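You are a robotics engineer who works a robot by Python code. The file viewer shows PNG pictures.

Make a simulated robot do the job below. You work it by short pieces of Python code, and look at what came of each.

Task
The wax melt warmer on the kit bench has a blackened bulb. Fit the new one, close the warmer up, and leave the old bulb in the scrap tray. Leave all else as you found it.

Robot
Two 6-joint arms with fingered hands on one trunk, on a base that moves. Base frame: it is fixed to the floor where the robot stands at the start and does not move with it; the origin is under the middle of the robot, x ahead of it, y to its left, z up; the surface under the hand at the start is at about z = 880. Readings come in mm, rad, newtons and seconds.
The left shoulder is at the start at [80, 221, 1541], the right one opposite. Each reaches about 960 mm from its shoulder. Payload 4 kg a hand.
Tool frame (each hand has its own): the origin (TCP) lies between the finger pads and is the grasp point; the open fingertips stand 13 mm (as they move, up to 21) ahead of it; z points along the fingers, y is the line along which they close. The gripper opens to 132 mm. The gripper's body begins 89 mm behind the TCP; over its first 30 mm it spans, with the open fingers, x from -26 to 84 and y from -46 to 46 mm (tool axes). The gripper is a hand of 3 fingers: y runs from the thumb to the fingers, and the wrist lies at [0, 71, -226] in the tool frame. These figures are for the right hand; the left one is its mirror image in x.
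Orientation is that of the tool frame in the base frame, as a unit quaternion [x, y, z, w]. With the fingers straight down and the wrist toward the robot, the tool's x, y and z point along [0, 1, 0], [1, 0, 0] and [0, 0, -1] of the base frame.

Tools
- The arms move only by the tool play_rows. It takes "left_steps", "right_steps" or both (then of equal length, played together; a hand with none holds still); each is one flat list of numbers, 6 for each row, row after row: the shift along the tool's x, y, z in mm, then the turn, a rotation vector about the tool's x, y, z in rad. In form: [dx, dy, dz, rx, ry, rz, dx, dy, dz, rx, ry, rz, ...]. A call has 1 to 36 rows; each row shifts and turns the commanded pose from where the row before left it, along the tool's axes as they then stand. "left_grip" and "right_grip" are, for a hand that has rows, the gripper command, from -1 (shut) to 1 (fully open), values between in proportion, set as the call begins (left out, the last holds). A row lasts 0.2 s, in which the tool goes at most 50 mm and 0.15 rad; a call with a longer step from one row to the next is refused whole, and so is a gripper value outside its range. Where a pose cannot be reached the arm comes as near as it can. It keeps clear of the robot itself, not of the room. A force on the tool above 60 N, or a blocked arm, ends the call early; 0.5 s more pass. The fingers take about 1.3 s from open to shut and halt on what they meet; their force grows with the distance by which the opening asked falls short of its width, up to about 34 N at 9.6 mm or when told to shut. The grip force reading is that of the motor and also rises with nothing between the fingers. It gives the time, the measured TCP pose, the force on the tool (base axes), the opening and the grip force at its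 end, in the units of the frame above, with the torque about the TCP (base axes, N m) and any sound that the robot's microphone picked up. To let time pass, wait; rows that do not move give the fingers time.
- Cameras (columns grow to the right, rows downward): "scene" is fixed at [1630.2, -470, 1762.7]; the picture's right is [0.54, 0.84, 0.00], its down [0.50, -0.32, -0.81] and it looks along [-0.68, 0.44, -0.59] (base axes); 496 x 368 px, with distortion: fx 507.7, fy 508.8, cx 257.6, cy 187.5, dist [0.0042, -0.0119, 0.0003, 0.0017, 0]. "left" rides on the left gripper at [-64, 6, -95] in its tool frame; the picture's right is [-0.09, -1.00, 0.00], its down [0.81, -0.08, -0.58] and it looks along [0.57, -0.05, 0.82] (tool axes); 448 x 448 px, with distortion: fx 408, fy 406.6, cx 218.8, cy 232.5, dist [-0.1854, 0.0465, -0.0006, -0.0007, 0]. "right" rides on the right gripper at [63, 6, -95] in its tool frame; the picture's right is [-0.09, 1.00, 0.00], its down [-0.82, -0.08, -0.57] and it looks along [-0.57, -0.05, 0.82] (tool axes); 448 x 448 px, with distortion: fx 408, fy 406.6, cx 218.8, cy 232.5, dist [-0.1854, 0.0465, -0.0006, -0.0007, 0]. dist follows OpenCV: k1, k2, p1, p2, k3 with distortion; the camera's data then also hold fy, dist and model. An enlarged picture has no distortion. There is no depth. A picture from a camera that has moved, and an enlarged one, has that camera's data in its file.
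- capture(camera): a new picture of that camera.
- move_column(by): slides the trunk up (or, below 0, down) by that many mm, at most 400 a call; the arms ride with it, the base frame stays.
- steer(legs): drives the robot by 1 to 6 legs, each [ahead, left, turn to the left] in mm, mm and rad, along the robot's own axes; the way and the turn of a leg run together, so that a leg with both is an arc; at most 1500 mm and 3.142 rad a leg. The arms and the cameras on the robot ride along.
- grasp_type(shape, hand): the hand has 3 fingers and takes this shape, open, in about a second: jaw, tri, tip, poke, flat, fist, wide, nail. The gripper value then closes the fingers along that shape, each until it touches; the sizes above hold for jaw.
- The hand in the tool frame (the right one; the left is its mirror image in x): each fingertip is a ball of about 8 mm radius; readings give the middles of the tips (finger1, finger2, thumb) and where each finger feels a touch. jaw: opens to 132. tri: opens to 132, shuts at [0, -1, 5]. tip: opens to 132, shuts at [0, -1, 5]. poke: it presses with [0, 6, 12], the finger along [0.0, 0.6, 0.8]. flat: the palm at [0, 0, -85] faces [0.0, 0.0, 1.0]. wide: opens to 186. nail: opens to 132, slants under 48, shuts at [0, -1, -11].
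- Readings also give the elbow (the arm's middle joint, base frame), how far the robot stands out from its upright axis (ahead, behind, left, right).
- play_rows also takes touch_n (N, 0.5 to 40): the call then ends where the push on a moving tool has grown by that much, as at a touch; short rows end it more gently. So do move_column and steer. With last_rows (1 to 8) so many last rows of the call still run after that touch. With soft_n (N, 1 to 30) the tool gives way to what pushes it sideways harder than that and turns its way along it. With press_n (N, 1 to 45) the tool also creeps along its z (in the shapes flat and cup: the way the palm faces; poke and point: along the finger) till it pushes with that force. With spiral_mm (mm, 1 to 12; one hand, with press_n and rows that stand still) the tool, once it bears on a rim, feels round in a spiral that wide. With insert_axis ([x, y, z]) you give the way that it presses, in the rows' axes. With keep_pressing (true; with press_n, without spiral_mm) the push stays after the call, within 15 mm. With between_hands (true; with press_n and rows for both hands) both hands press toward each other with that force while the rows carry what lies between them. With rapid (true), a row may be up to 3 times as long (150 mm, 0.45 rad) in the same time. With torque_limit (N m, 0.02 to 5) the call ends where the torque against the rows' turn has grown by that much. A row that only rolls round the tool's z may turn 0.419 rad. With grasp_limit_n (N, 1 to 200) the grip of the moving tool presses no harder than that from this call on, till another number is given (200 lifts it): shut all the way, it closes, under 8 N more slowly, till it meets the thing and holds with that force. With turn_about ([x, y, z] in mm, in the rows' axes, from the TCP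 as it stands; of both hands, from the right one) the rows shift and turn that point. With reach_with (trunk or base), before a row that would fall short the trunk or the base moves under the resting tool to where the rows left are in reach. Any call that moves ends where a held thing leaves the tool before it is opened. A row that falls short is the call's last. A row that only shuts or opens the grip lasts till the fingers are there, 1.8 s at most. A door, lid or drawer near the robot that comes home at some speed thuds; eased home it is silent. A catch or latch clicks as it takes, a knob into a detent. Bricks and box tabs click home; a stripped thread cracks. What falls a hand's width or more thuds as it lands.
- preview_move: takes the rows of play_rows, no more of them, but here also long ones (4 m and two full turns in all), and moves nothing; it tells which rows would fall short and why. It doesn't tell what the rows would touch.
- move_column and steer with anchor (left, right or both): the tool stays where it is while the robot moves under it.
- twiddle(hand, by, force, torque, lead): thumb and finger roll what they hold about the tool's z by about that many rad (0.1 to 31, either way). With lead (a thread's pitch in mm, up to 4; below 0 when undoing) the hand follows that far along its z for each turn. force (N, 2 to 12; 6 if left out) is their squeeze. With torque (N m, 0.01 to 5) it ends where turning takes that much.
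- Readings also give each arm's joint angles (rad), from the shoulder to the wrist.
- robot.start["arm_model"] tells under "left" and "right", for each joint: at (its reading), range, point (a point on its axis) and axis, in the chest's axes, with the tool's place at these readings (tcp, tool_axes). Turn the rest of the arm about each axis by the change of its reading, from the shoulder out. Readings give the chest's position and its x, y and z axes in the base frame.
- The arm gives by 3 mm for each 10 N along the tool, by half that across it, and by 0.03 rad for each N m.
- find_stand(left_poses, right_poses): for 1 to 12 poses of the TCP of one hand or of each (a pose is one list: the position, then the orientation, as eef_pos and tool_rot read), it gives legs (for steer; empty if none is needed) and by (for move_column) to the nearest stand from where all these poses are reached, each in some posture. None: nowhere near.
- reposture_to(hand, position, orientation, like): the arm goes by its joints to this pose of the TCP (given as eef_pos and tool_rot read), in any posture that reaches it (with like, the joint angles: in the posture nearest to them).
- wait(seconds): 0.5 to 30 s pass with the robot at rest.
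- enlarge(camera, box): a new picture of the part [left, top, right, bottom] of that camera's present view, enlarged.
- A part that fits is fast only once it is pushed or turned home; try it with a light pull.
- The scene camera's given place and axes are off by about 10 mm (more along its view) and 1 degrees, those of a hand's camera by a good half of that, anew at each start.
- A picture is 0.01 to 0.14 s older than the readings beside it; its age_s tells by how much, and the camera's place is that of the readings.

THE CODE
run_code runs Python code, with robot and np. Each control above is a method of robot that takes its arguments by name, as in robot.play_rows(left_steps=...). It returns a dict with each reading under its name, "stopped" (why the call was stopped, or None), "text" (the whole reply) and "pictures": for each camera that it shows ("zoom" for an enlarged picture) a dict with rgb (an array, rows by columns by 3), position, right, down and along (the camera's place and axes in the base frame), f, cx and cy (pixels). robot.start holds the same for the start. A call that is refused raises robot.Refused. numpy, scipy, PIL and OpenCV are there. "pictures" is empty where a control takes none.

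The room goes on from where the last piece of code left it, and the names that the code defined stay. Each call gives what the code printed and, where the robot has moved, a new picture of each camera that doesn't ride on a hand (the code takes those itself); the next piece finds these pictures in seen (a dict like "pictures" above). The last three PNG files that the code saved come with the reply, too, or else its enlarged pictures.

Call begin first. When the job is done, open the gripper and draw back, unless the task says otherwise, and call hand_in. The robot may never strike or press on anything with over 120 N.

Request:
begin()

```text
The code runs in /workdir/runs/start0.
clock: 0.0
left_eef_pos: [334.7, 707.1, 1007.2]
left_tool_rot: [0.707, 0.707, 0.0, 0.0]
left_ft_force: [0.7, 0.4, -0.2]
left_torque: [0.02, 0.01, 0.01]
left_finger_gap: 131.7
left_finger_force: 0.1
left_shape: jaw
left_fingertips: [[-12.4, 73.4, 5.6], [12.5, 73.9, 5.2], [-0.2, -74.8, 3.4]]
left_joint angles: [0.984, 0.579, 0.0, 1.063, -0.625, -1.993, -1.145]
left_elbow: [209.3, 420.5, 1248.8]
right_eef_pos: [650.6, -204.3, 985.4]
right_tool_rot: [0.707, 0.707, -0.001, -0.001]
right_ft_force: [-0.2, 0.0, -0.1]
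right_torque: [0.01, 0.01, -0.03]
right_finger_gap: 131.7
right_finger_force: 0.0
right_shape: jaw
right_fingertips: [[12.1, 74.4, 5.3], [-11.7, 73.8, 5.0], [-0.4, -74.2, 4.0]]
right_joint angles: [-0.024, 0.888, 0.0, 0.435, 0.017, -2.021, 0.026]
right_elbow: [393.6, -215.0, 1334.4]
trunk travel left (down, up): [-793.0, 47.0]
robot x, y, heading: [2.4, -1.7, -0.006]
stands out: [776.0, 290.0, 760.0, 292.0]
chest position: [4.2, 1.9, 1541.2]
chest axes: [[1.0, 0.0, -0.003], [0.0, 1.0, -0.0013], [0.003, 0.0013, 1.0]]
at 0 s; pictures: scene
```

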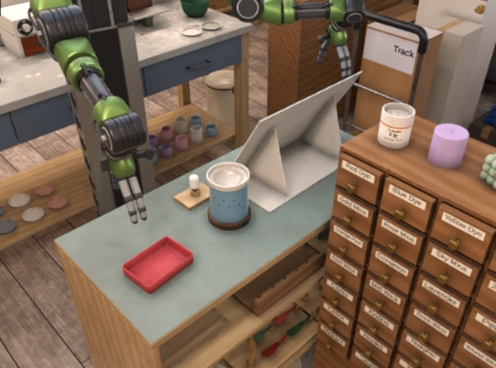

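```python
from PIL import Image
import cv2
print(robot.start.keys())
print(robot.start['arm_model'])
def save(p,name,scale=1):
    im=Image.fromarray(p['rgb'].astype(np.uint8))
    if scale!=1: im=im.resize((int(im.width*scale),int(im.height*scale)),Image.LANCZOS)
    im.save(name)
r=robot.enlarge(camera='scene',box=[160,140,290,250]); z=r['pictures']['zoom']; save(z,'z1.png'); print({k:v for k,v in z.items() if k!='rgb'}, z['rgb'].shape)
r=robot.capture(camera='right'); save(r['pictures']['right'],'r.png',1.5); print({k:v for k,v in r['pictures']['right'].items() if k!='rgb'})
r=robot.capture(camera='left'); save(r['pictures']['left'],'l.png',1.5)
print(r['text'])
```

```text
dict_keys(['stopped', 'text', 'clock', 'left_eef_pos', 'left_tool_rot', 'left_ft_force', 'left_torque', 'left_finger_gap', 'left_finger_force', 'left_shape', 'left_fingertips', 'left_joint angles', 'left_elbow', 'right_eef_pos', 'right_tool_rot', 'right_ft_force', 'right_torque', 'right_finger_gap', 'right_finger_force', 'right_shape', 'right_fingertips', 'right_joint angles', 'right_elbow', 'trunk travel left (down, up)', 'robot x, y, heading', 'stands out', 'chest position', 'chest axes', 'pictures', 'arm_model'])
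{'left': {'at': [0.98506, 0.58032, 0.0, 1.06378, -0.6257, -1.99282, -1.14511], 'range': [[-1.8675, 1.8675], [-1.15192, 2.16421], [0.0, 0.0], [0.03491, 2.56563], [-2.86234, 2.86234], [-2.00713, 2.00713], [-3.00197, 3.00197]], 'point': [[75.0, 218.6, 104.3], [75.3, 218.8, 0.7], [109.7, 270.3, -93.2], [207.4, 416.9, -291.5], [269.4, 510.2, -321.0], [397.6, 703.5, -303.4], [352.9, 703.5, -357.2]], 'axis': [[-0.003, -0.0013, 1.0], [0.8333, -0.5529, 0.0018], [0.0, 0.0, 0.0], [0.8333, -0.5529, 0.0018], [-0.5512, -0.8309, -0.0759], [0.7009, -0.4117, -0.5825], [0.6388, -0.0011, 0.7694]], 'slides': [False, False, False, False, False, False, False], 'tcp': [328.0, 703.8, -529.3], 'tool_axes': [[-0.0003, 1.0, 0.0017], [1.0, 0.0003, 0.0052], [0.0052, 0.0017, -1.0]]}, 'right': {'at': [-0.02426, 0.88907, 0.0, 0.43494, 0.01763, -2.02039, 0.02601], 'range': [[-1.8675, 1.8675], [-1.15192, 2.16421], [0.0, 0.0], [0.03491, 2.56563], [-2.86234, 2.86234], [-2.00713, 2.00713], [-3.00197, 3.00197]], 'point': [[75.0, -223.0, 103.7], [75.3, -222.9, 0.1], [162.9, -220.7, -70.6], [391.0, -215.0, -205.8], [488.0, -212.6, -269.0], [713.6, -207.0, -325.1], [668.9, -206.9, -379.0]], 'axis': [[0.003, 0.0013, -1.0], [0.0242, -0.9997, -0.0013], [0.0, 0.0, 0.0], [0.0242, -0.9997, -0.0013], [0.9702, 0.0238, -0.2413], [0.02, -0.9996, -0.0184], [-0.6392, 0.0014, -0.769]], 'slides': [False, False, False, False, False, False, False], 'tcp': [643.9, -206.6, -551.1], 'tool_axes': [[0.0, 1.0, 0.0018], [1.0, -0.0001, 0.0046], [0.0046, 0.0018, -1.0]]}}
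{'position': array([1630.2, -470. , 1762.7]), 'right': array([0.5431, 0.8397, 0.    ]), 'down': array([ 0.4968, -0.3213, -0.8062]), 'along': array([-0.6769,  0.4379, -0.5916]), 'f': 1704.8, 'cx': 357.5, 'cy': 159.3, 'age_s': 0.061} (369, 496, 3)
{'position': array([ 657.1, -140.8, 1080.6]), 'right': array([ 0.9958, -0.0921, -0.0012]), 'down': array([-0.0746, -0.8141,  0.576 ]), 'along': array([-0.054 , -0.5734, -0.8175]), 'f': 408.0, 'cx': 218.8, 'cy': 232.5, 'fy': 406.6, 'dist': array([-0.1854,  0.0465, -0.0006, -0.0007,  0.    ]), 'model': 'radial', 'age_s': 0.041}
taken
at 0 s; pictures: z1.png, r.png, l.png
```

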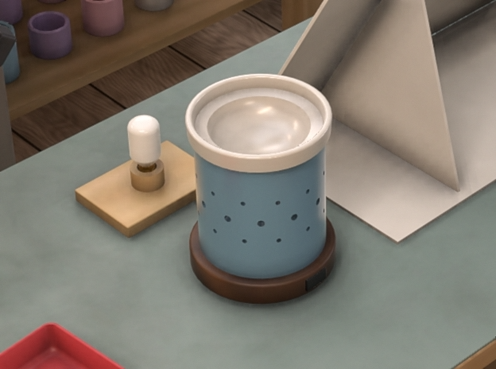

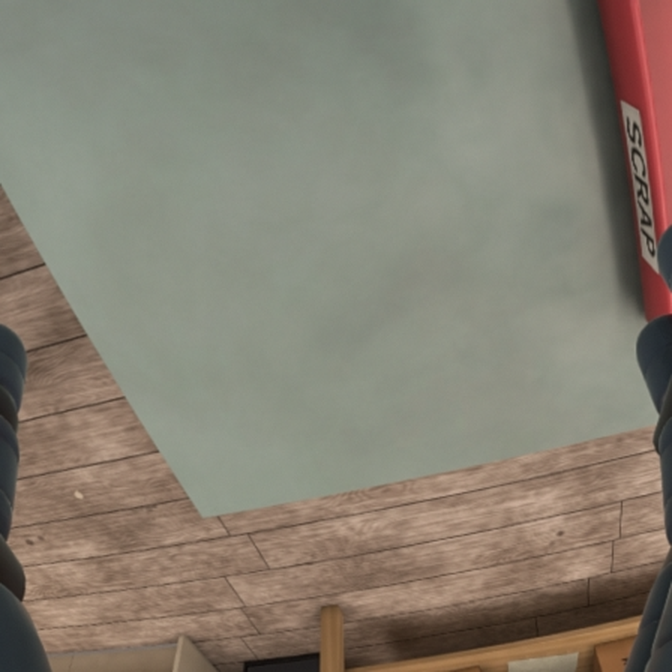

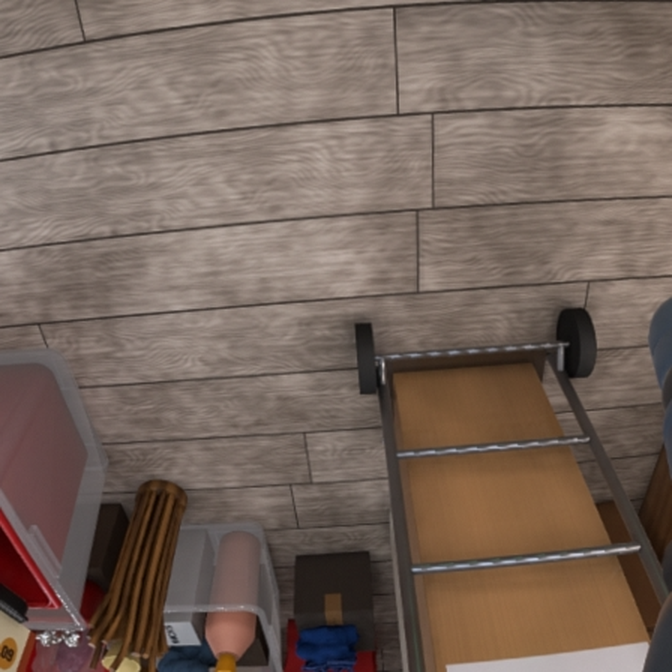

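```python
from scipy.spatial.transform import Rotation as Rot
np.set_printoptions(precision=3,suppress=True)
def ray(p,u,v):
    f=p['f']; fy=p.get('fy',f)
    K=np.array([[f,0,p['cx']],[0,fy,p['cy']],[0,0,1.]])
    d=p.get('dist',None)
    if d is not None:
        xy=cv2.undistortPointsIter(np.array([[[u,v]]],float),K,np.array(d,float),None,None,(3,50,1e-9))[0,0]
    else: xy=[(u-p['cx'])/f,(v-p['cy'])/fy]
    r=np.array(p['along'])+xy[0]*np.array(p['right'])+xy[1]*np.array(p['down'])
    return np.array(p['position'],float), r/np.linalg.norm(r)
def onz(p,u,v,z):
    o,d=ray(p,u,v); return o+d*(z-o[2])/d[2]
def proj(p,X):
    X=np.atleast_2d(X)-np.array(p['position'])
    c=np.stack([X@p['right'],X@p['down'],X@p['along']],1)
    f=p['f']; fy=p.get('fy',f)
    K=np.array([[f,0,p['cx']],[0,fy,p['cy']],[0,0,1.]])
    d=p.get('dist',np.zeros(5))
    return cv2.projectPoints(c,np.zeros(3),np.zeros(3),K,np.array(d,float))[0][:,0]
def tri(obs):
    A=np.zeros((3,3));b=np.zeros(3);rs=[]
    for p,u,v in obs:
        o,d=ray(p,u,v);M=np.eye(3)-np.outer(d,d);A+=M;b+=M@o;rs.append((o,M))
    X=np.linalg.solve(A,b)
    return X,[round(float(np.linalg.norm(M@(X-o))),1) for o,M in rs]
S=robot.start['pictures']['scene']
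z1=z
for n,(u,v,h) in dict(base_front=(262,302,880),base_l=(191,258,880),base_r=(336,255,880),blockc=(130,235,880),blockl=(76,197,880),holder=(148,183,892),sheet=(397,241,880)).items(): print(n,onz(z,u,v,h))
for n,(u,v) in dict(c1=(55,240),c2=(155,345),c3=(240,145),tray1=(124,270),tray2=(150,293),tray3=(193,262),tray4=(166,243),sh=(273,211),sh2=(340,172),sh0=(236,185)).items(): print(n,onz(S,u,v,880))
for h in (980,1000,1010,1020): print(h,onz(z,259,117,h),onz(z,186,115,h),onz(z,332,115,h))
save(S,'s.png',2.5)
r=robot.enlarge(camera='scene',box=[200,185,265,240]); save(r['pictures']['zoom'],'z2.png',1.5)
r=robot.enlarge(camera='scene',box=[170,165,230,215]); save(r['pictures']['zoom'],'z3.png',1.5)
```

```text
base_front [738.586  17.456 880.   ]
base_l [660.507  -3.548 880.   ]
base_r [721.159  97.264 880.   ]
blockc [606.925 -31.635 880.   ]
blockl [535.796 -46.86  880.   ]
holder [566.056   7.007 892.   ]
sheet [733.113 149.    880.   ]
c1 [ 527.907 -379.624  880.   ]
c2 [ 965.935 -293.153  880.   ]
c3 [388.871 263.47  880.   ]
tray1 [ 726.69 -268.9   880.  ]
tray2 [ 828.592 -245.346  880.   ]
tray3 [ 792.726 -116.84   880.   ]
tray4 [ 693.988 -143.683  880.   ]
sh [735.345 159.603 880.   ]
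sh2 [690.035 438.841 880.   ]
sh0 [575.035 136.474 880.   ]
980 [643.458  74.109 980.   ] [609.125  26.21  980.   ] [672.92  124.845 980.   ]
1000 [ 668.671   60.205 1000.   ] [ 635.217   13.531 1000.   ] [ 697.381  109.645 1000.   ]
1010 [ 681.278   53.254 1010.   ] [ 648.262    7.191 1010.   ] [ 709.612  102.045 1010.   ]
1020 [ 693.885   46.302 1020.   ] [ 661.308    0.851 1020.   ] [ 721.842   94.445 1020.   ]
at 0 s; pictures: s.png, z2.png, z3.png
```

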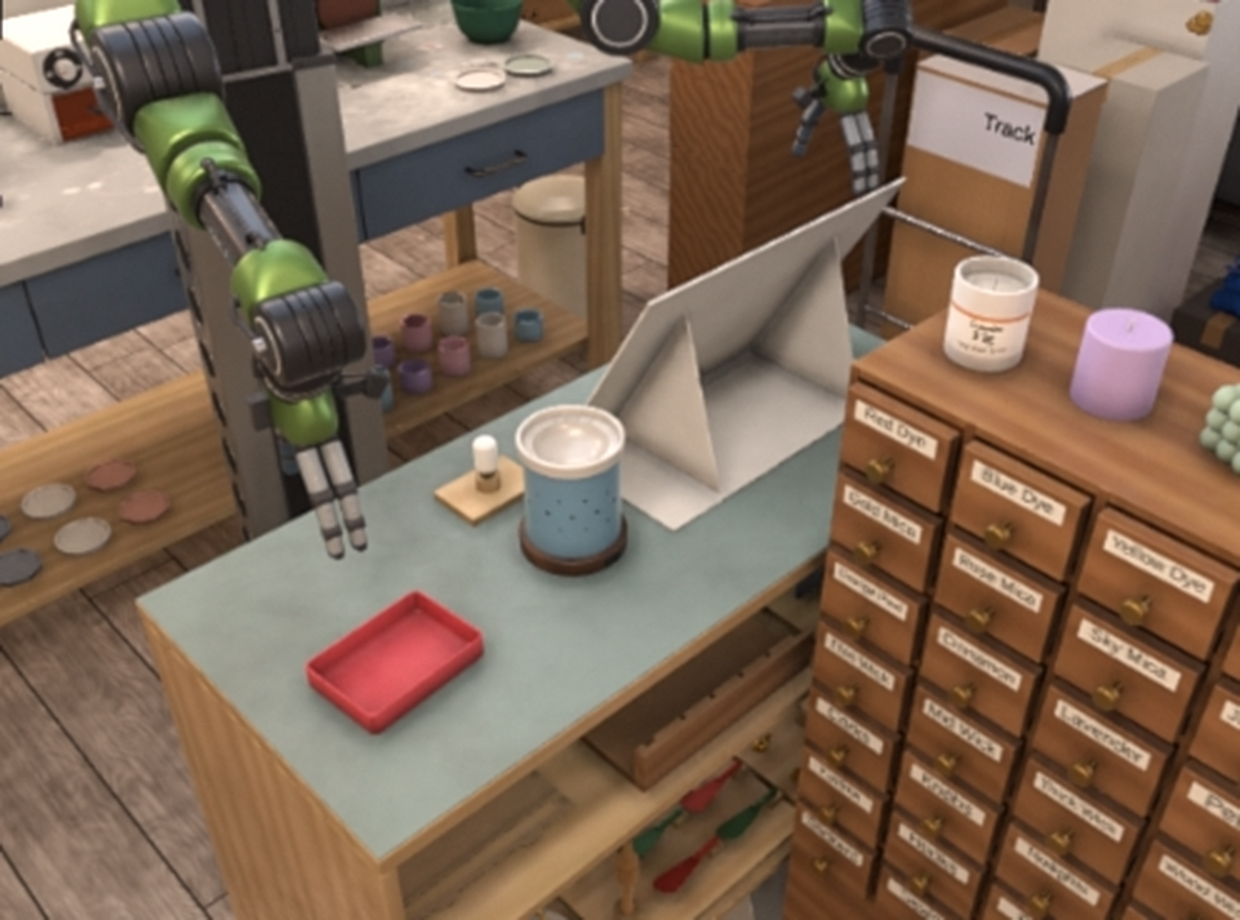

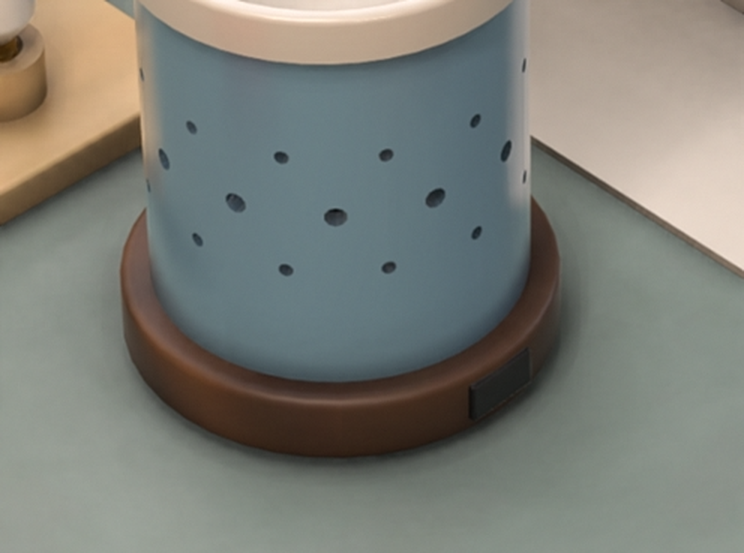

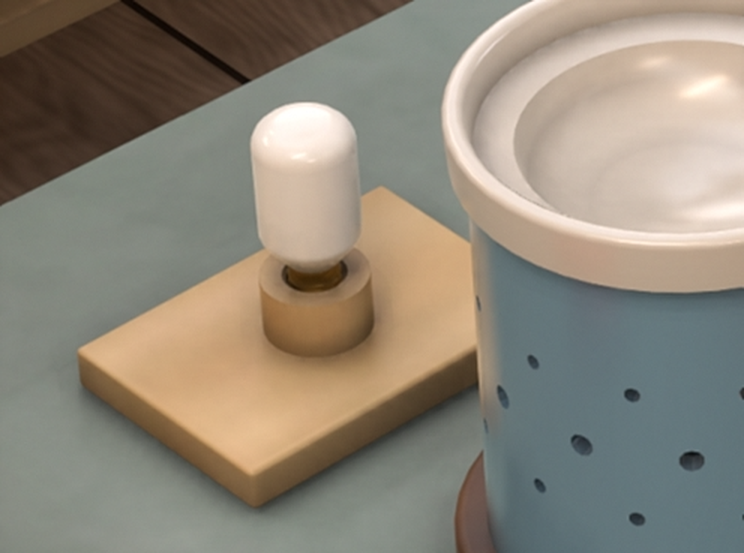

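```python
from scipy.optimize import least_squares
ST=dict(robot.start)
def upd(r):
    for k,v in r.items():
        if k not in('pictures',): ST[k]=v
    return r
def pose(h): return np.array(ST[h+'_eef_pos'],float), Rot.from_quat(ST[h+'_tool_rot'])
AM=robot.start['arm_model']
def fk(h,q,full=False):
    m=AM[h]; R=np.eye(3); t=np.zeros(3); pts=[]
    for i in range(7):
        a=np.array(m['axis'][i]); p=np.array(m['point'][i])
        pts.append(R@p+t)
        if np.linalg.norm(a)<.5: continue
        Ri=Rot.from_rotvec(a/np.linalg.norm(a)*(q[i]-m['at'][i])).as_matrix()
        t=R@(p-Ri@p)+t; R=R@Ri
    C=np.array(ST['chest axes']).T; c=np.array(ST['chest position'])
    P=C@(R@np.array(m['tcp'])+t)+c; RR=C@R@np.array(m['tool_axes']).T
    if full: return P,Rot.from_matrix(RR),[C@x+c for x in pts]
    return P,Rot.from_matrix(RR)
def ik(h,P,R,q0=None):
    m=AM[h]; idx=[0,1,3,4,5,6]; rg=np.array(m['range'])[idx]
    q0=np.array(ST[h+'_joint angles'] if q0 is None else q0,float)
    def f(x):
        q=np.zeros(7);q[idx]=x;p,r=fk(h,q)
        return np.r_[p-P,200*(r*R.inv()).as_rotvec()]
    s=least_squares(f,np.clip(q0[idx],rg[:,0]+1e-3,rg[:,1]-1e-3),bounds=(rg[:,0],rg[:,1]))
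    q=np.zeros(7);q[idx]=s.x
    return q,np.linalg.norm(s.fun)
def Rdown(yaw_deg=0):
    # yaw 0: tool y along +X ; positive = ccw seen from above
    return Rot.from_euler('z',yaw_deg,degrees=True)*Rot.from_matrix(np.array([[0,1,0],[1,0,0],[0,0,-1.]]).T)
def rows_to(P0,R0,P1,R1,step=40,rstep=0.12,n=None):
    P1=np.array(P1,float)
    rv=(R0.inv()*R1).as_rotvec()
    if n is None: n=int(max(1,np.ceil(np.linalg.norm(P1-P0)/step),np.ceil(np.linalg.norm(rv)/rstep)))
    rows=[];R=R0
    for i in range(n):
        d=R.inv().apply((P1-P0)/n); rows.append(np.r_[d,rv/n]); R=R*Rot.from_rotvec(rv/n)
    return rows
def flat(rows): return [float(x) for r in rows for x in r]
def brief(r,h):
    print(h,'pos',r[h+'_eef_pos'],'rot',r[h+'_tool_rot'],'F',r[h+'_ft_force'],'T',r[h+'_torque'],'gap',r[h+'_finger_gap'],'ff',r[h+'_finger_force'],'stopped',r['stopped'])
    for k in r:
        if 'sound' in k or 'heard' in k or 'touch' in k: print('  ',k,r[k])
def play(h,rows,grip=None,quiet=False,**kw):
    a={h+'_steps':flat(rows)}
    if grip is not None: a[h+'_grip']=float(grip)
    r=upd(robot.play_rows(**a,**kw))
    if not quiet: brief(r,h)
    return r
def go(h,P=None,R=None,step=40,rstep=0.12,grip=None,**kw):
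    P0,R0=pose(h)
    if P is None:P=P0
    if R is None:R=R0
    rows=rows_to(P0,R0,P,R,step,rstep)
    while rows:
        r=play(h,rows[:36],grip,**kw); rows=rows[36:]
        if r['stopped']: break
    return r
def prev(h,P,R):
    P0,R0=pose(h)
    r=robot.preview_move(**{h+'_steps':flat(rows_to(P0,R0,P,R,45,.14)[:36])}); print(r['text']); return r
def cap(c,name=None,scale=1.5):
    p=robot.capture(camera=c)['pictures'][c]
    if name: save(p,name,scale)
    return p
def zoom(c,box,name=None,scale=1.5):
    p=robot.enlarge(camera=c,box=[int(b) for b in box])['pictures']['zoom']
    if name: save(p,name,scale)
    return p
for h in('left','right'): print(fk(h,ST[h+'_joint angles'])[0])
for h,P in (('right',(690,48,1020)),('right',(690,48,1150)),('right',(690,48,940)),('right',(566,7,930)),('right',(760,-190,900)),('left',(690,48,1020)),('left',(690,48,930)),('left',(380,300,1150))):
    for yaw in (-135,-90,-45,0,45,90,135,180):
        best=None
        for q7 in (-2.5,-1,0,1,2.5):
            q0=np.array([0,.8,0,.8,0,-1.5,q7]); q,e=ik(h,np.array(P,float),Rdown(yaw),q0)
            if best is None or e<best[1]-1e-3: best=(q,e)
        print(h,P,yaw,best[0].round(2),round(best[1],1))
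```

```text
[ 330.748  703.896 1009.012]
[ 645.745 -205.729  987.887]
right (690, 48, 1020) -135 [-0.37  0.65  0.    0.97  0.31 -0.99  2.64] 0.0
right (690, 48, 1020) -90 [-0.31  0.85  0.    0.61  0.69 -1.28  1.74] 0.0
right (690, 48, 1020) -45 [-0.32  1.06  0.    0.21  0.61 -1.54  1.  ] 23.2
right (690, 48, 1020) 0 [-0.38  1.08  0.    0.21  0.25 -1.77  0.36] 44.9
right (690, 48, 1020) 45 [-0.45  1.08  0.    0.21 -0.22 -1.78 -0.33] 45.6
right (690, 48, 1020) 90 [-0.51  1.06  0.    0.21 -0.6  -1.56 -0.97] 24.9
right (690, 48, 1020) 135 [-0.52  0.87  0.    0.57 -0.7  -1.3  -1.69] 0.0
right (690, 48, 1020) 180 [-0.46  0.66  0.    0.96 -0.35 -1.   -2.58] 0.0
right (690, 48, 1150) -135 [-0.37  0.7   0.    1.26  0.27 -1.32  2.75] 0.0
right (690, 48, 1150) -90 [-0.31  0.83  0.    1.02  0.66 -1.59  1.99] 0.0
right (690, 48, 1150) -45 [-0.32  1.12  0.    0.46  0.64 -1.87  1.21] 0.0
right (690, 48, 1150) 0 [-0.38  1.27  0.    0.17  0.27 -2.01  0.42] 19.4
right (690, 48, 1150) 45 [-0.45  1.28  0.    0.15 -0.24 -2.01 -0.37] 20.2
right (690, 48, 1150) 90 [-0.51  1.15  0.    0.4  -0.63 -1.87 -1.15] 0.0
right (690, 48, 1150) 135 [-0.52  0.84  0.    1.   -0.67 -1.61 -1.95] 0.0
right (690, 48, 1150) 180 [-0.46  0.71  0.    1.25 -0.3  -1.33 -2.7 ] 0.0
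right (690, 48, 940) -135 [-0.37  0.74  0.    0.57  0.41 -0.7   2.49] 0.0
right (690, 48, 940) -90 [-0.32  0.93  0.    0.21  0.8  -0.99  1.49] 16.4
right (690, 48, 940) -45 [-0.33  0.95  0.    0.21  0.62 -1.37  0.91] 47.6
right (690, 48, 940) 0 [-0.38  0.97  0.    0.21  0.24 -1.59  0.33] 68.1
right (690, 48, 940) 45 [-0.45  0.97  0.    0.21 -0.22 -1.6  -0.3 ] 68.7
right (690, 48, 940) 90 [-0.5   0.96  0.    0.21 -0.6  -1.39 -0.88] 49.2
right (690, 48, 940) 135 [-0.51  0.93  0.    0.21 -0.79 -1.02 -1.45] 18.2
right (690, 48, 940) 180 [-0.46  0.75  0.    0.55 -0.45 -0.71 -2.42] 0.0
right (566, 7, 930) -135 [-0.39  0.25  0.    1.34  0.31 -0.95  2.65] 0.0
right (566, 7, 930) -90 [-0.31  0.37  0.    1.17  0.68 -1.35  1.79] 0.0
right (566, 7, 930) -45 [-0.32  0.57  0.    0.85 -2.52  1.74 -2.03] 0.0
right (566, 7, 930) 0 [-0.39  0.78  0.    0.47  0.26 -1.9   0.39] 0.0
right (566, 7, 930) 45 [-0.48  0.8   0.    0.43 -0.21 -1.89 -0.3 ] 0.0
right (566, 7, 930) 90 [-0.55  0.59  0.    0.81 -0.59 -1.77 -1.03] 0.0
right (566, 7, 930) 135 [-0.57  0.39  0.    1.14 -0.69 -1.4  -1.71] 0.0
right (566, 7, 930) 180 [-0.5   0.26  0.    1.33 -0.38 -0.99 -2.53] 0.0
right (760, -190, 900) -135 [ 0.02  0.87  0.    0.21  0.83 -0.65  1.76] 26.7
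right (760, -190, 900) -90 [ 0.05  0.89  0.    0.21  0.77 -1.08  1.15] 55.6
right (760, -190, 900) -45 [ 0.02  0.92  0.    0.21  0.46 -1.38  0.61] 82.1
right (760, -190, 900) 0 [-0.04  0.93  0.    0.21  0.03 -1.51  0.03] 93.4
right (760, -190, 900) 45 [-0.1   0.92  0.    0.21 -0.42 -1.41 -0.55] 84.4
right (760, -190, 900) 90 [-0.14  0.9   0.    0.21 -0.74 -1.12 -1.09] 59.1
right (760, -190, 900) 135 [-0.12  0.87  0.    0.21 -0.84 -0.7  -1.67] 29.6
right (760, -190, 900) 180 [-0.05  0.86  0.    0.21 -0.11 -0.34 -3.  ] 14.3
left (690, 48, 1020) -135 [-0.38  0.66  0.    0.96 -0.65 -1.35 -1.92] 0.0
left (690, 48, 1020) -90 [-0.38  1.02  0.    0.27 -0.64 -1.59 -1.1 ] 0.0
left (690, 48, 1020) -45 [-0.32  1.06  0.    0.21  2.84  1.82  2.69] 23.5
left (690, 48, 1020) 0 [-0.25  1.07  0.    0.21  0.17 -1.85  0.25] 27.0
left (690, 48, 1020) 45 [-0.18  1.05  0.    0.21 -2.58  1.66 -2.24] 8.4
left (690, 48, 1020) 90 [-0.17  0.72  0.    0.84 -2.45  1.46 -1.45] 0.0
left (690, 48, 1020) 135 [-0.22  0.55  0.    1.14  0.4  -1.11  2.5 ] 0.0
left (690, 48, 1020) 180 [-0.31  0.53  0.    1.17 -0.23 -1.04 -2.78] 0.0
left (690, 48, 930) -135 [-0.38  0.79  0.    0.45 -0.74 -1.06 -1.66] 0.0
left (690, 48, 930) -90 [-0.37  0.93  0.    0.21  2.49  1.37  2.16] 28.0
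left (690, 48, 930) -45 [-0.32  0.95  0.    0.21  2.85  1.61  2.74] 50.4
left (690, 48, 930) 0 [-0.25  0.95  0.    0.21  0.16 -1.64  0.22] 53.7
left (690, 48, 930) 45 [-0.19  0.93  0.    0.21 -2.58  1.46 -2.33] 36.3
left (690, 48, 930) 90 [-0.17  0.91  0.    0.21 -2.36  1.11 -1.76] 5.8
left (690, 48, 930) 135 [-0.22  0.6   0.    0.79  0.49 -0.84  2.35] 0.0
left (690, 48, 930) 180 [-0.31  0.57  0.    0.84 -0.29 -0.76 -2.69] 0.0
left (380, 300, 1150) -135 [ 0.12 -0.15  0.    2.49 -0.42 -1.74 -2.67] 0.0
left (380, 300, 1150) -90 [ 0.04 -0.09  0.    2.4  -0.81 -2.01 -2.1 ] 19.9
left (380, 300, 1150) -45 [ 0.16 -0.25  0.    2.42 -0.69 -2.01 -1.43] 100.6
left (380, 300, 1150) 0 [ 0.28 -0.44  0.    2.48 -0.2  -2.01 -0.42] 153.9
left (380, 300, 1150) 45 [ 0.26 -0.38  0.    2.47  0.4  -2.01  0.82] 141.5
left (380, 300, 1150) 90 [ 0.41 -0.18  0.    2.4   0.78 -2.01  1.68] 73.7
left (380, 300, 1150) 135 [ 0.48 -0.07  0.    2.42  0.73 -1.98  2.3 ] 0.0
left (380, 300, 1150) 180 [ 0.33 -0.18  0.    2.52  0.21 -1.66  2.9 ] 0.0
at 0 s; pictures: none, as the robot has not moved
```

```python
def check(h,P1,R1,n=6,P0=None,R0=None,q=None):
    if P0 is None: P0,R0=pose(h)
    rv=(R0.inv()*R1).as_rotvec()
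    for i in range(1,n+1):
        q,e=ik(h,P0+(np.array(P1)-P0)*i/n,R0*Rot.from_rotvec(rv*i/n),q); print(q.round(2),round(e,1))
    return q
check('right',(620,-180,1060),Rdown(90))
r=prev('right',(620,-180,1060),Rdown(90))
```

```text
[-0.06  0.93  0.    0.38 -0.14 -2.01 -0.21] 4.9
[-0.1   0.93  0.    0.39 -0.3  -2.01 -0.46] 14.5
[-0.13  0.86  0.    0.55 -0.45 -2.01 -0.74] 23.7
[-0.15  0.63  0.    1.03 -0.61 -2.01 -1.1 ] 19.0
[-0.18  0.56  0.    1.21 -0.69 -2.01 -1.35] 0.0
[-0.2   0.5   0.    1.35 -0.73 -1.91 -1.6 ] 0.0
right hand would fall short: row 1, 2, 3, 4, 5, 6, 7, 8, 9, 10, 12 (row 1: joint 5 at its end (1 is at the shoulder); short by 5.0 mm and 0.07 rad; another posture of the arm reaches the last pose; with reach_with the robot looks for a place from which the rows are in reach)
right fingertips at the last pose, as now bent (base frame): [[604.0, -107.0, 1057.0], [628.0, -107.0, 1057.0], [616.0, -256.0, 1058.0]]
at 0 s; pictures: scene
```

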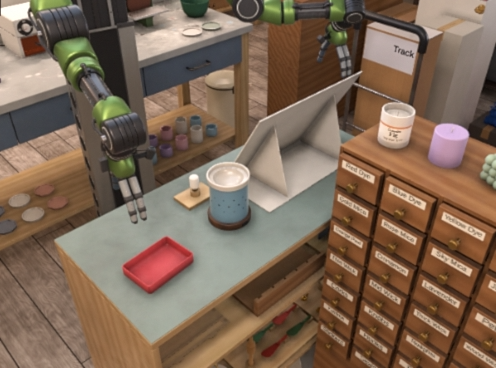

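```python
def tilt(R,deg,az=0):
    # lean fingers toward azimuth az by deg
    ax=Rot.from_euler('z',az,degrees=True).apply([0,-1,0])
    return Rot.from_rotvec(ax*np.radians(deg))*R
Ra=tilt(Rdown(0),15); Rb=tilt(Rdown(90),15)
q=check('right',(650,-204,1010),Ra,3)
q=check('right',(600,-180,1080),Rb,6,np.array([650,-204,1010.]),Ra,q)
```

```text
[-0.03  0.85  0.    0.51  0.02 -2.01  0.03] 10.0
[-0.03  0.76  0.    0.7   0.02 -2.01  0.03] 21.6
[-0.03  0.58  0.    1.05  0.01 -2.01  0.03] 24.2
[-0.07  0.51  0.    1.18 -0.17 -2.01 -0.24] 33.2
[-0.1   0.45  0.    1.3  -0.34 -2.01 -0.52] 32.8
[-0.14  0.42  0.    1.41 -0.5  -2.01 -0.79] 24.0
[-0.18  0.39  0.    1.49 -0.63 -2.01 -1.04] 8.4
[-0.21  0.36  0.    1.58 -0.72 -1.95 -1.28] 0.0
[-0.24  0.3   0.    1.69 -0.77 -1.84 -1.51] 0.0
at 0 s; pictures: none, as the robot has not moved
```

```python
q=check('right',(655,-204,985),Rdown(90),6)
q=check('right',(600,-180,1100),Rdown(100),4,np.array([655,-204,985.]),Rdown(90),q)
r=prev('right',(655,-204,985),Rdown(90))
```

```text
[-0.05  0.99  0.    0.21 -0.14 -1.89 -0.2 ] 0.5
[-0.08  1.08  0.    0.03 -0.28 -1.76 -0.4 ] 0.7
[-0.11  1.07  0.    0.03 -0.42 -1.7  -0.6 ] 6.1
[-0.13  1.06  0.    0.03 -0.54 -1.62 -0.8 ] 13.4
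[-0.15  1.06  0.    0.03 -0.64 -1.53 -0.99] 22.5
[-0.16  1.05  0.    0.03 -0.71 -1.41 -1.18] 32.8
[-0.17  1.08  0.    0.03 -0.71 -1.49 -1.25] 50.9
[-0.19  1.12  0.    0.03 -0.71 -1.56 -1.32] 68.3
[-0.21  1.15  0.    0.03 -0.71 -1.63 -1.39] 85.1
[-0.22  1.18  0.    0.03 -0.72 -1.69 -1.45] 101.3
every row is in reach
right fingertips at the last pose, as now bent (base frame): [[640.0, -131.0, 982.0], [664.0, -131.0, 982.0], [652.0, -280.0, 983.0]]
at 0 s; pictures: scene
```

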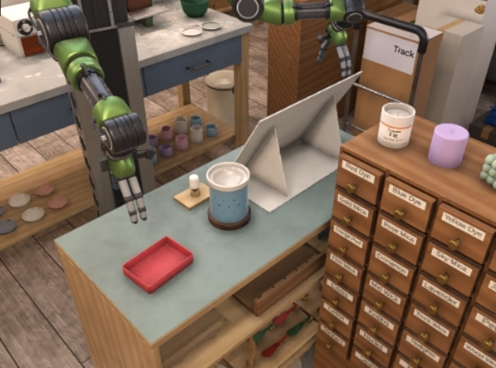

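```python
r=go('right',(655,-204,985),Rdown(90)); print(r['right_joint angles'])
r=prev('right',(560,-120,1120),Rdown(115))
if 'every row' in r['text']:
    r=go('right',(560,-120,1120),Rdown(115)); print(r['right_joint angles'])
R1=cap('right','r.png',2)
```

```text
right pos [653.7, -203.4, 986.8] rot [0.0, 1.0, -0.003, 0.001] F [0.6, 0.4, -0.2] T [-0.02, -0.01, 0.01] gap 131.7 ff 0.1 stopped None
[-0.154, 0.567, 0.0, 1.025, -0.7, -1.681, -1.464]
every row is in reach
right fingertips at the last pose, as now bent (base frame): [[516.0, -60.0, 1116.0], [537.0, -50.0, 1116.0], [590.0, -190.0, 1117.0]]
right pos [557.6, -122.3, 1120.1] rot [-0.218, 0.976, 0.003, 0.001] F [0.8, 0.0, -0.1] T [0.02, -0.03, 0.03] gap 131.7 ff 0.1 stopped None
[-0.342, 0.34, 0.0, 1.785, -0.744, -1.929, -2.007]
at 6 s; pictures: scene, r.png
```

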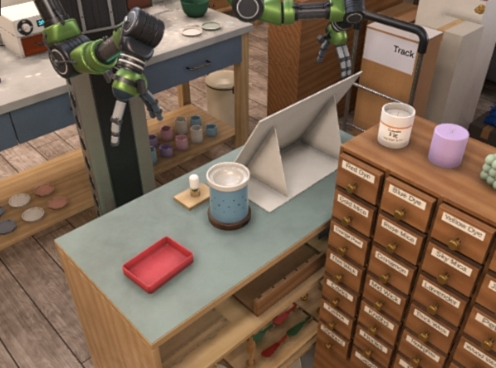

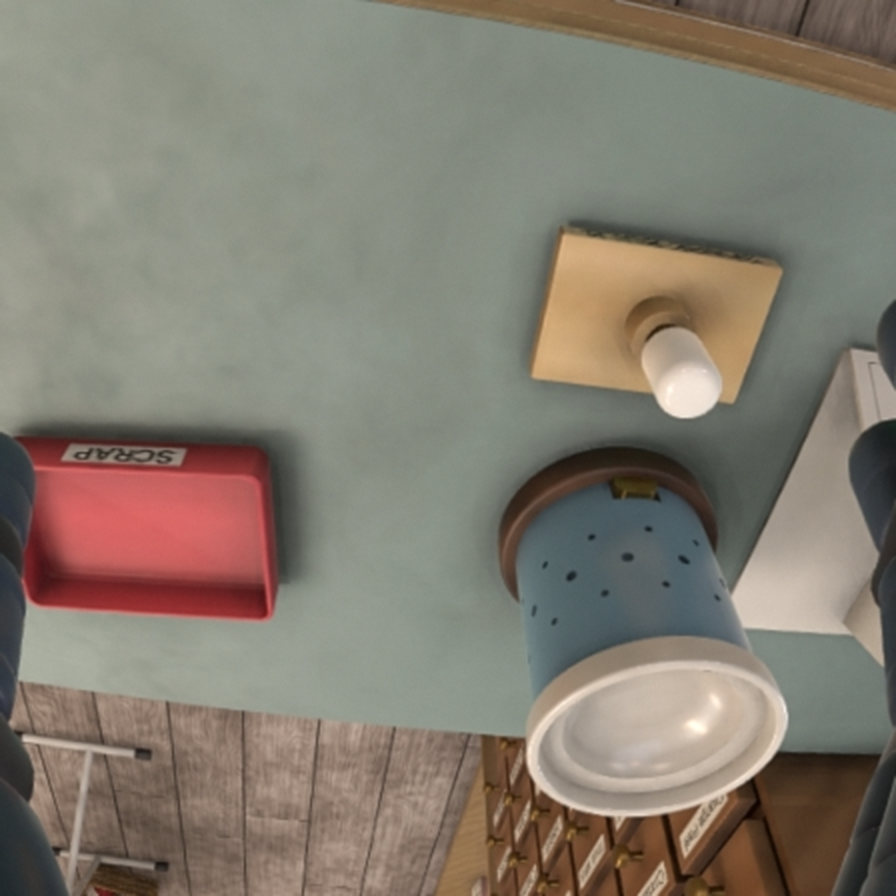

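```python
def save180(p,name,scale=1.5):
    im=Image.fromarray(p['rgb'].astype(np.uint8)).rotate(180)
    im=im.resize((int(im.width*scale),int(im.height*scale)),Image.LANCZOS); im.save(name)
Z1a=zoom('right',[245,205,375,335]); save180(Z1a,'a.png')
Z1b=zoom('right',[260,95,395,230]); save180(Z1b,'b.png')
Rc=tilt(Rdown(135),25,45)
r=prev('right',(430,100,1130),Rc)
```

```text
every row is in reach
right fingertips at the last pose, as now bent (base frame): [[372.0, 147.0, 1121.0], [388.0, 162.0, 1131.0], [485.0, 49.0, 1127.0]]
at 6 s; pictures: scene, a.png, b.png
```

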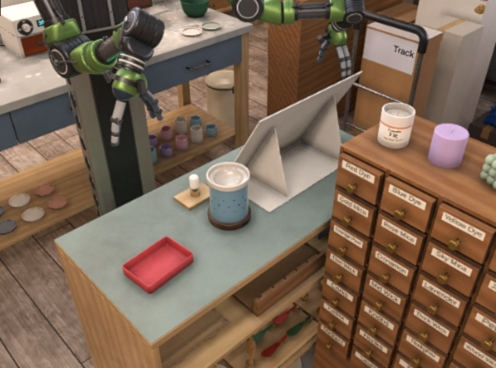

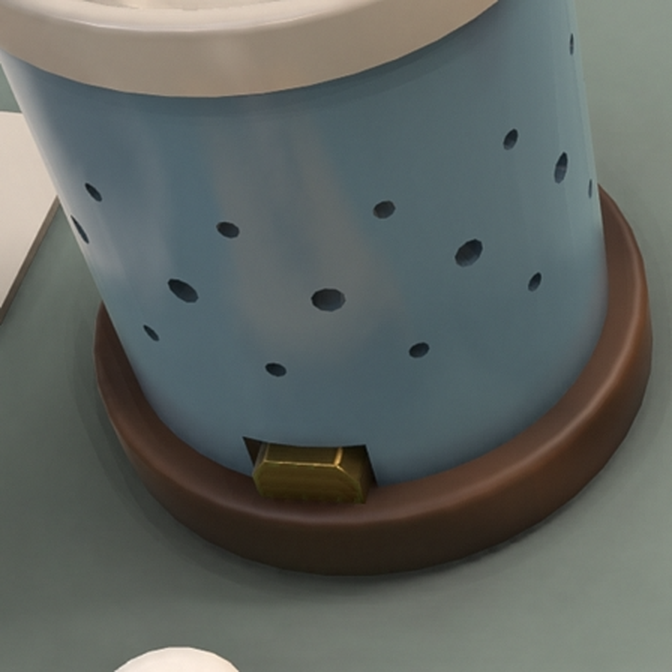

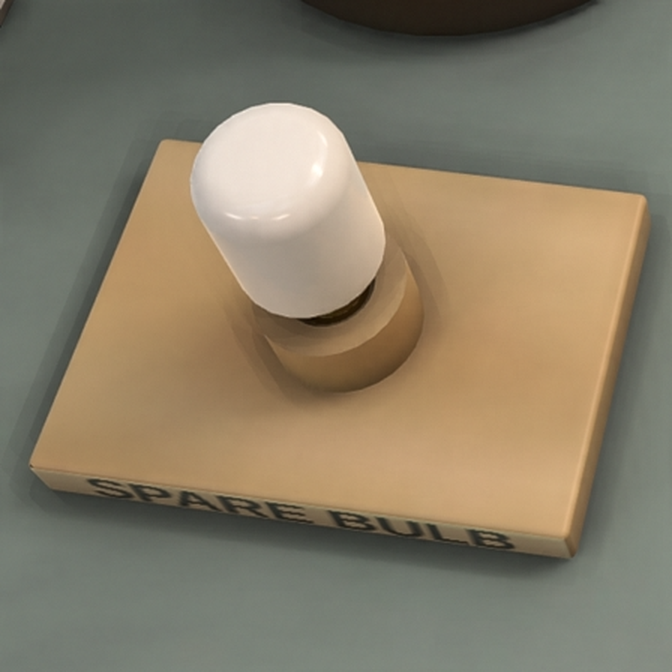

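```python
Rc=tilt(Rdown(120),20,30)
r=prev('right',(420,170,1110),Rc)
if 'every row' in r['text']:
    r=go('right',(420,170,1110),Rc); print(r['right_joint angles'])
R2=cap('right'); save180(R2,'r.png',2)
```

```text
every row is in reach
right fingertips at the last pose, as now bent (base frame): [[376.0, 230.0, 1102.0], [395.0, 241.0, 1110.0], [459.0, 106.0, 1107.0]]
right pos [420.4, 171.4, 1111.3] rot [-0.253, 0.952, 0.044, 0.168] F [0.3, 0.6, 0.2] T [-0.03, -0.03, -0.03] gap 131.7 ff 0.0 stopped None
[-1.051, 0.321, 0.0, 1.742, -0.862, -2.009, -1.319]
at 8 s; pictures: scene, r.png
```

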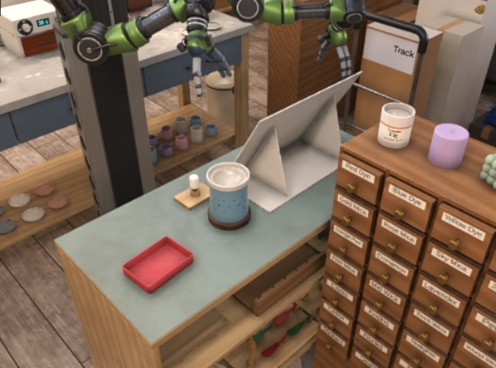

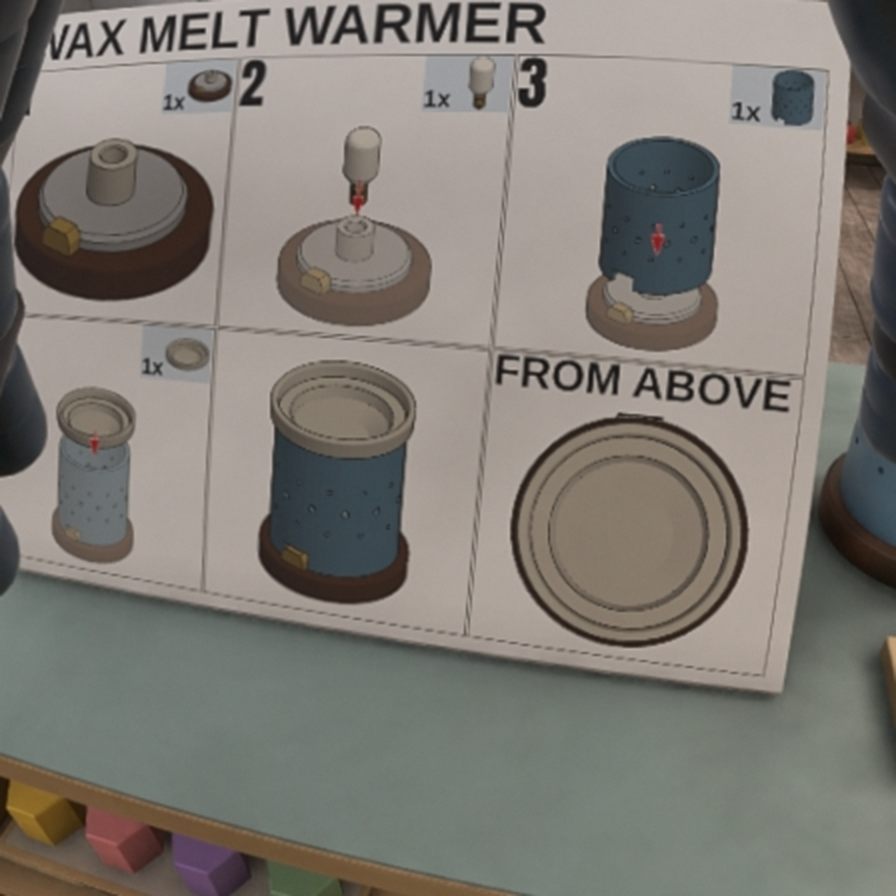

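```python
def b180(x0,y0,x1,y1,s=2): return [448-x1/s,448-y1/s,448-x0/s,448-y0/s]
save180(zoom('right',b180(230,50,520,340)),'a.png',2)
save180(zoom('right',b180(0,60,250,310)),'b.png',2)
save180(zoom('right',b180(0,320,290,610)),'c.png',2)
```

```text
at 8 s; pictures: a.png, b.png, c.png
```

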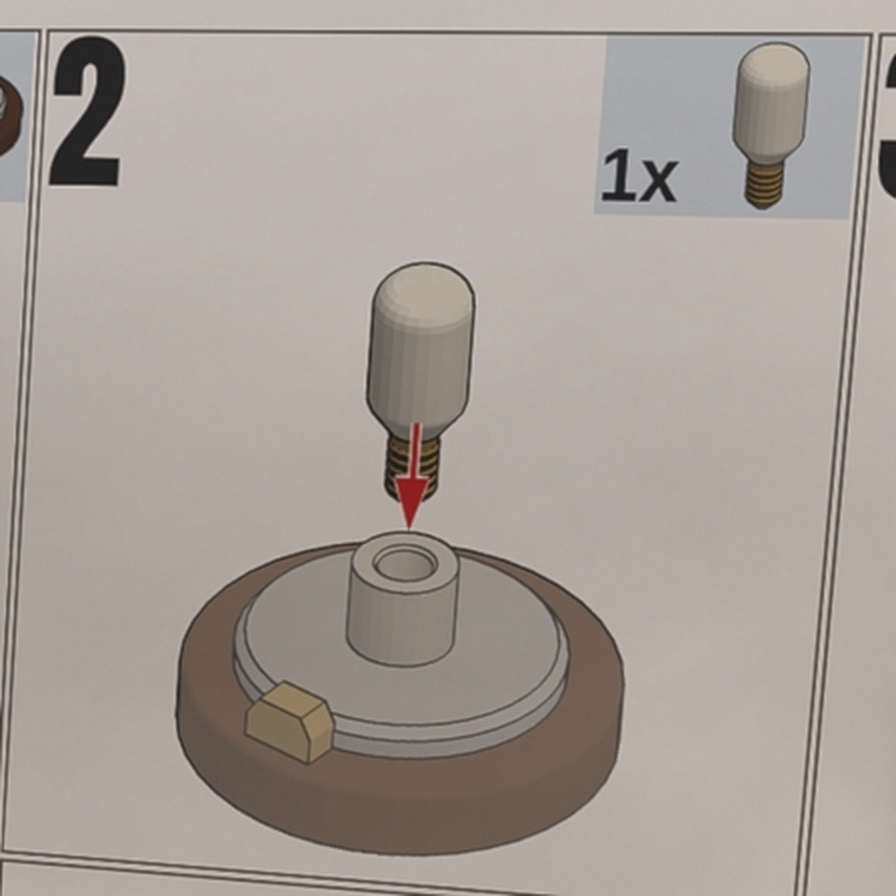

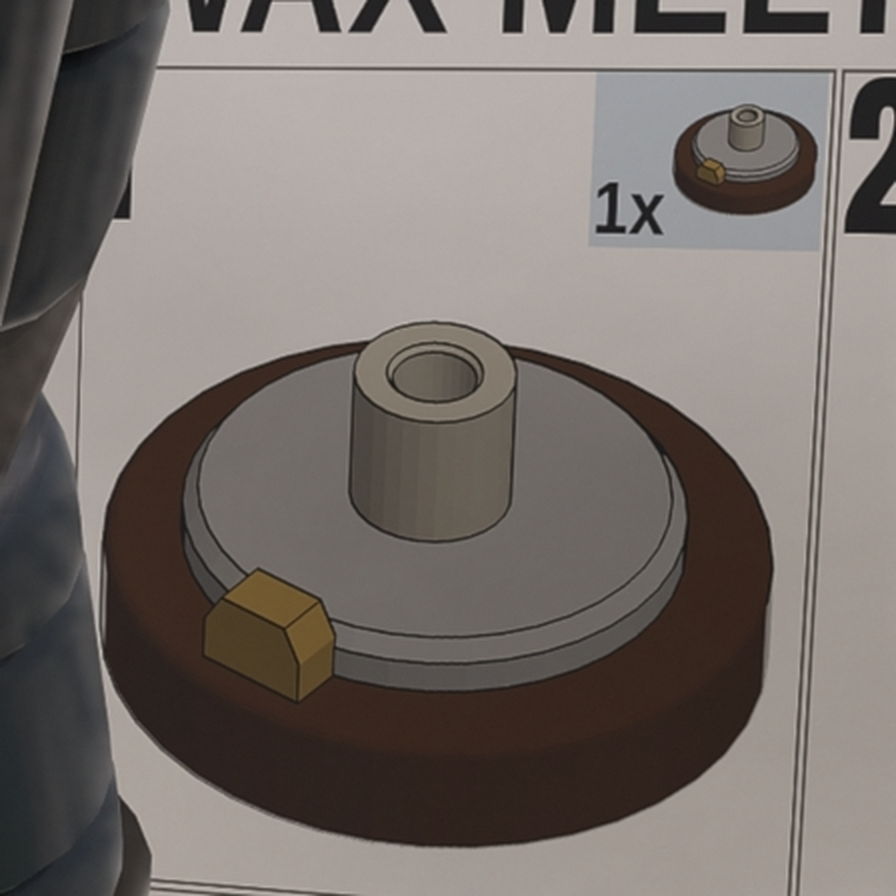

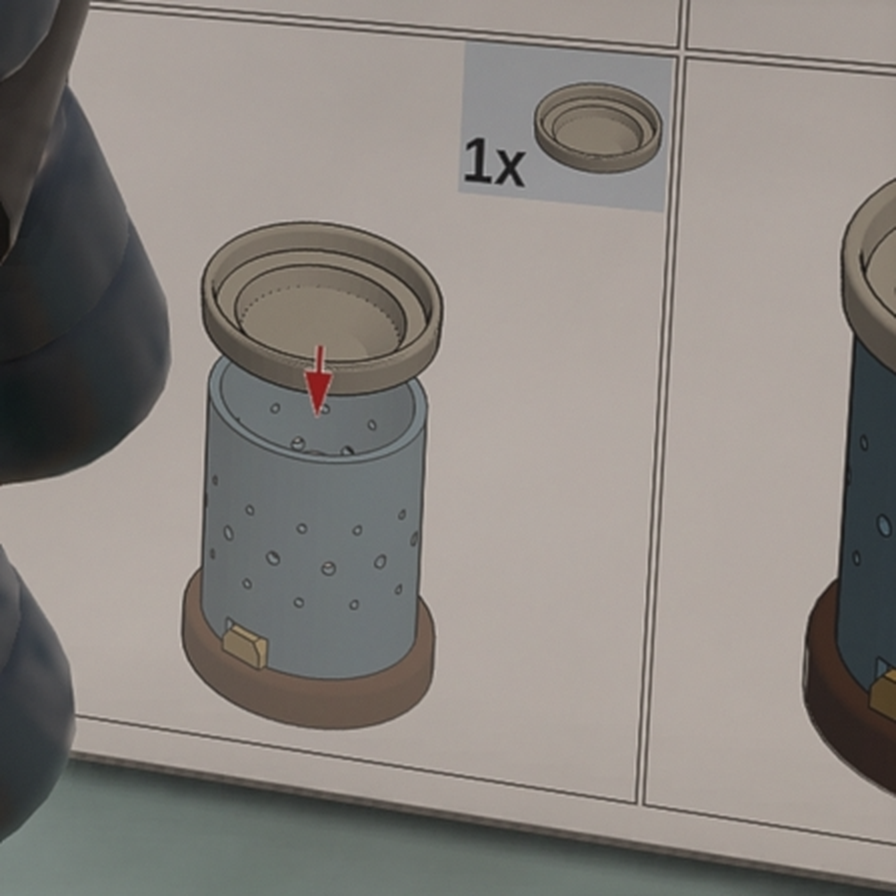

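```python
o,d=ray(S,262,120); n=np.array([-(160-136),160,0.]); n/=np.linalg.norm(n); print('card top near',o+d*((np.array([575,136,880])-o)@n)/(d@n))
VIEWS=[]
def view(h,name=None):
    p=cap(h); P,R=pose(h); p['P']=P;p['R']=R;p['h']=h; VIEWS.append(p)
    if name: save(p,name,2)
    return p
def safe_go(h,P,R,**kw):
    P0,R0=pose(h)
    t=robot.preview_move(**{h+'_steps':flat(rows_to(P0,R0,P,R,45,.14)[:36])})['text']
    if 'every row' not in t: print('NOT MOVED:',t); return None
    return go(h,P,R,**kw)
safe_go('right',(520,-10,1110),Rdown(115))
r=upd(robot.move_column(by=-50)); print(r['text'])
safe_go('right',(560,-10,1080),Rdown(110)); view('right','a.png')
safe_go('right',(640,-90,1080),Rdown(175)); view('right','b.png')
safe_go('right',(570,-90,1060),Rdown(140)); view('right','c.png')
```

```text
card top near [ 687.621  152.893 1143.81 ]
NOT MOVED: right hand would fall short: row 2, 4 (row 2: joint 5 at its end (1 is at the shoulder); short by 40.0 mm and 0.087 rad; no clear posture reaches the last pose from here; it does with the base 0.0 mm ahead and 100.0 to the left; it does with the tool turned by [-0.244, -0.105, 0.0] rad about the base axes; with reach_with the robot looks for a place from which the rows are in reach)
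right fingertips at the last pose, as now bent (base frame): [[479.0, 51.0, 1104.0], [500.0, 62.0, 1104.0], [553.0, -78.0, 1105.0]]
clock: 9.8
left_eef_pos: [333.9, 707.1, 956.0]
left_tool_rot: [0.707, 0.707, -0.001, 0.0]
left_ft_force: [0.5, -0.1, 0.4]
left_torque: [0.04, -0.01, 0.02]
left_finger_gap: 131.7
left_finger_force: 0.1
left_shape: jaw
left_fingertips: [[-12.4, 73.4, 5.6], [12.5, 73.9, 5.2], [-0.2, -74.8, 3.4]]
left_joint angles: [0.983, 0.581, 0.0, 1.059, -0.627, -1.993, -1.141]
left_elbow: [214.1, 419.4, 1197.6]
right_eef_pos: [419.3, 169.0, 1061.7]
right_tool_rot: [-0.254, 0.952, 0.045, 0.167]
right_ft_force: [0.9, 0.3, -0.1]
right_torque: [0.01, 0.03, -0.01]
right_finger_gap: 131.7
right_finger_force: 0.1
right_shape: jaw
right_fingertips: [[12.1, 74.4, 5.3], [-11.7, 73.8, 5.0], [-0.4, -74.2, 4.0]]
right_joint angles: [-1.051, 0.319, 0.0, 1.742, -0.86, -2.009, -1.318]
right_elbow: [157.5, -85.9, 1147.9]
trunk travel left (down, up): [-743.0, 97.0]
robot x, y, heading: [2.4, -1.7, -0.006]
stands out: [473.0, 290.0, 760.0, 315.0]
chest position: [3.2, 3.6, 1491.1]
chest axes: [[1.0, 0.0, -0.0017], [0.0, 1.0, -0.0021], [0.0017, 0.0021, 1.0]]
NOT MOVED: right hand would fall short: row 1, 2, 4, 6 (row 1: joint 5 at its end (1 is at the shoulder); short by 9.0 mm and 0.017 rad; the last pose is in reach with the trunk moved by 50.0 mm; with reach_with the robot looks for a place from which the rows are in reach)
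right fingertips at the last pose, as now bent (base frame): [[525.0, 56.0, 1075.0], [547.0, 64.0, 1075.0], [587.0, -80.0, 1076.0]]
right pos [641.2, -89.5, 1083.1] rot [-0.676, 0.737, -0.001, 0.002] F [-0.1, 0.5, 0.2] T [-0.03, 0.0, -0.01] gap 131.7 ff 0.1 stopped None
right pos [569.6, -86.9, 1059.0] rot [-0.423, 0.906, -0.002, 0.0] F [-0.2, 0.1, 1.2] T [0.01, 0.0, 0.02] gap 131.7 ff 0.1 stopped None
at 14 s; pictures: scene, a.png, b.png, c.png
```

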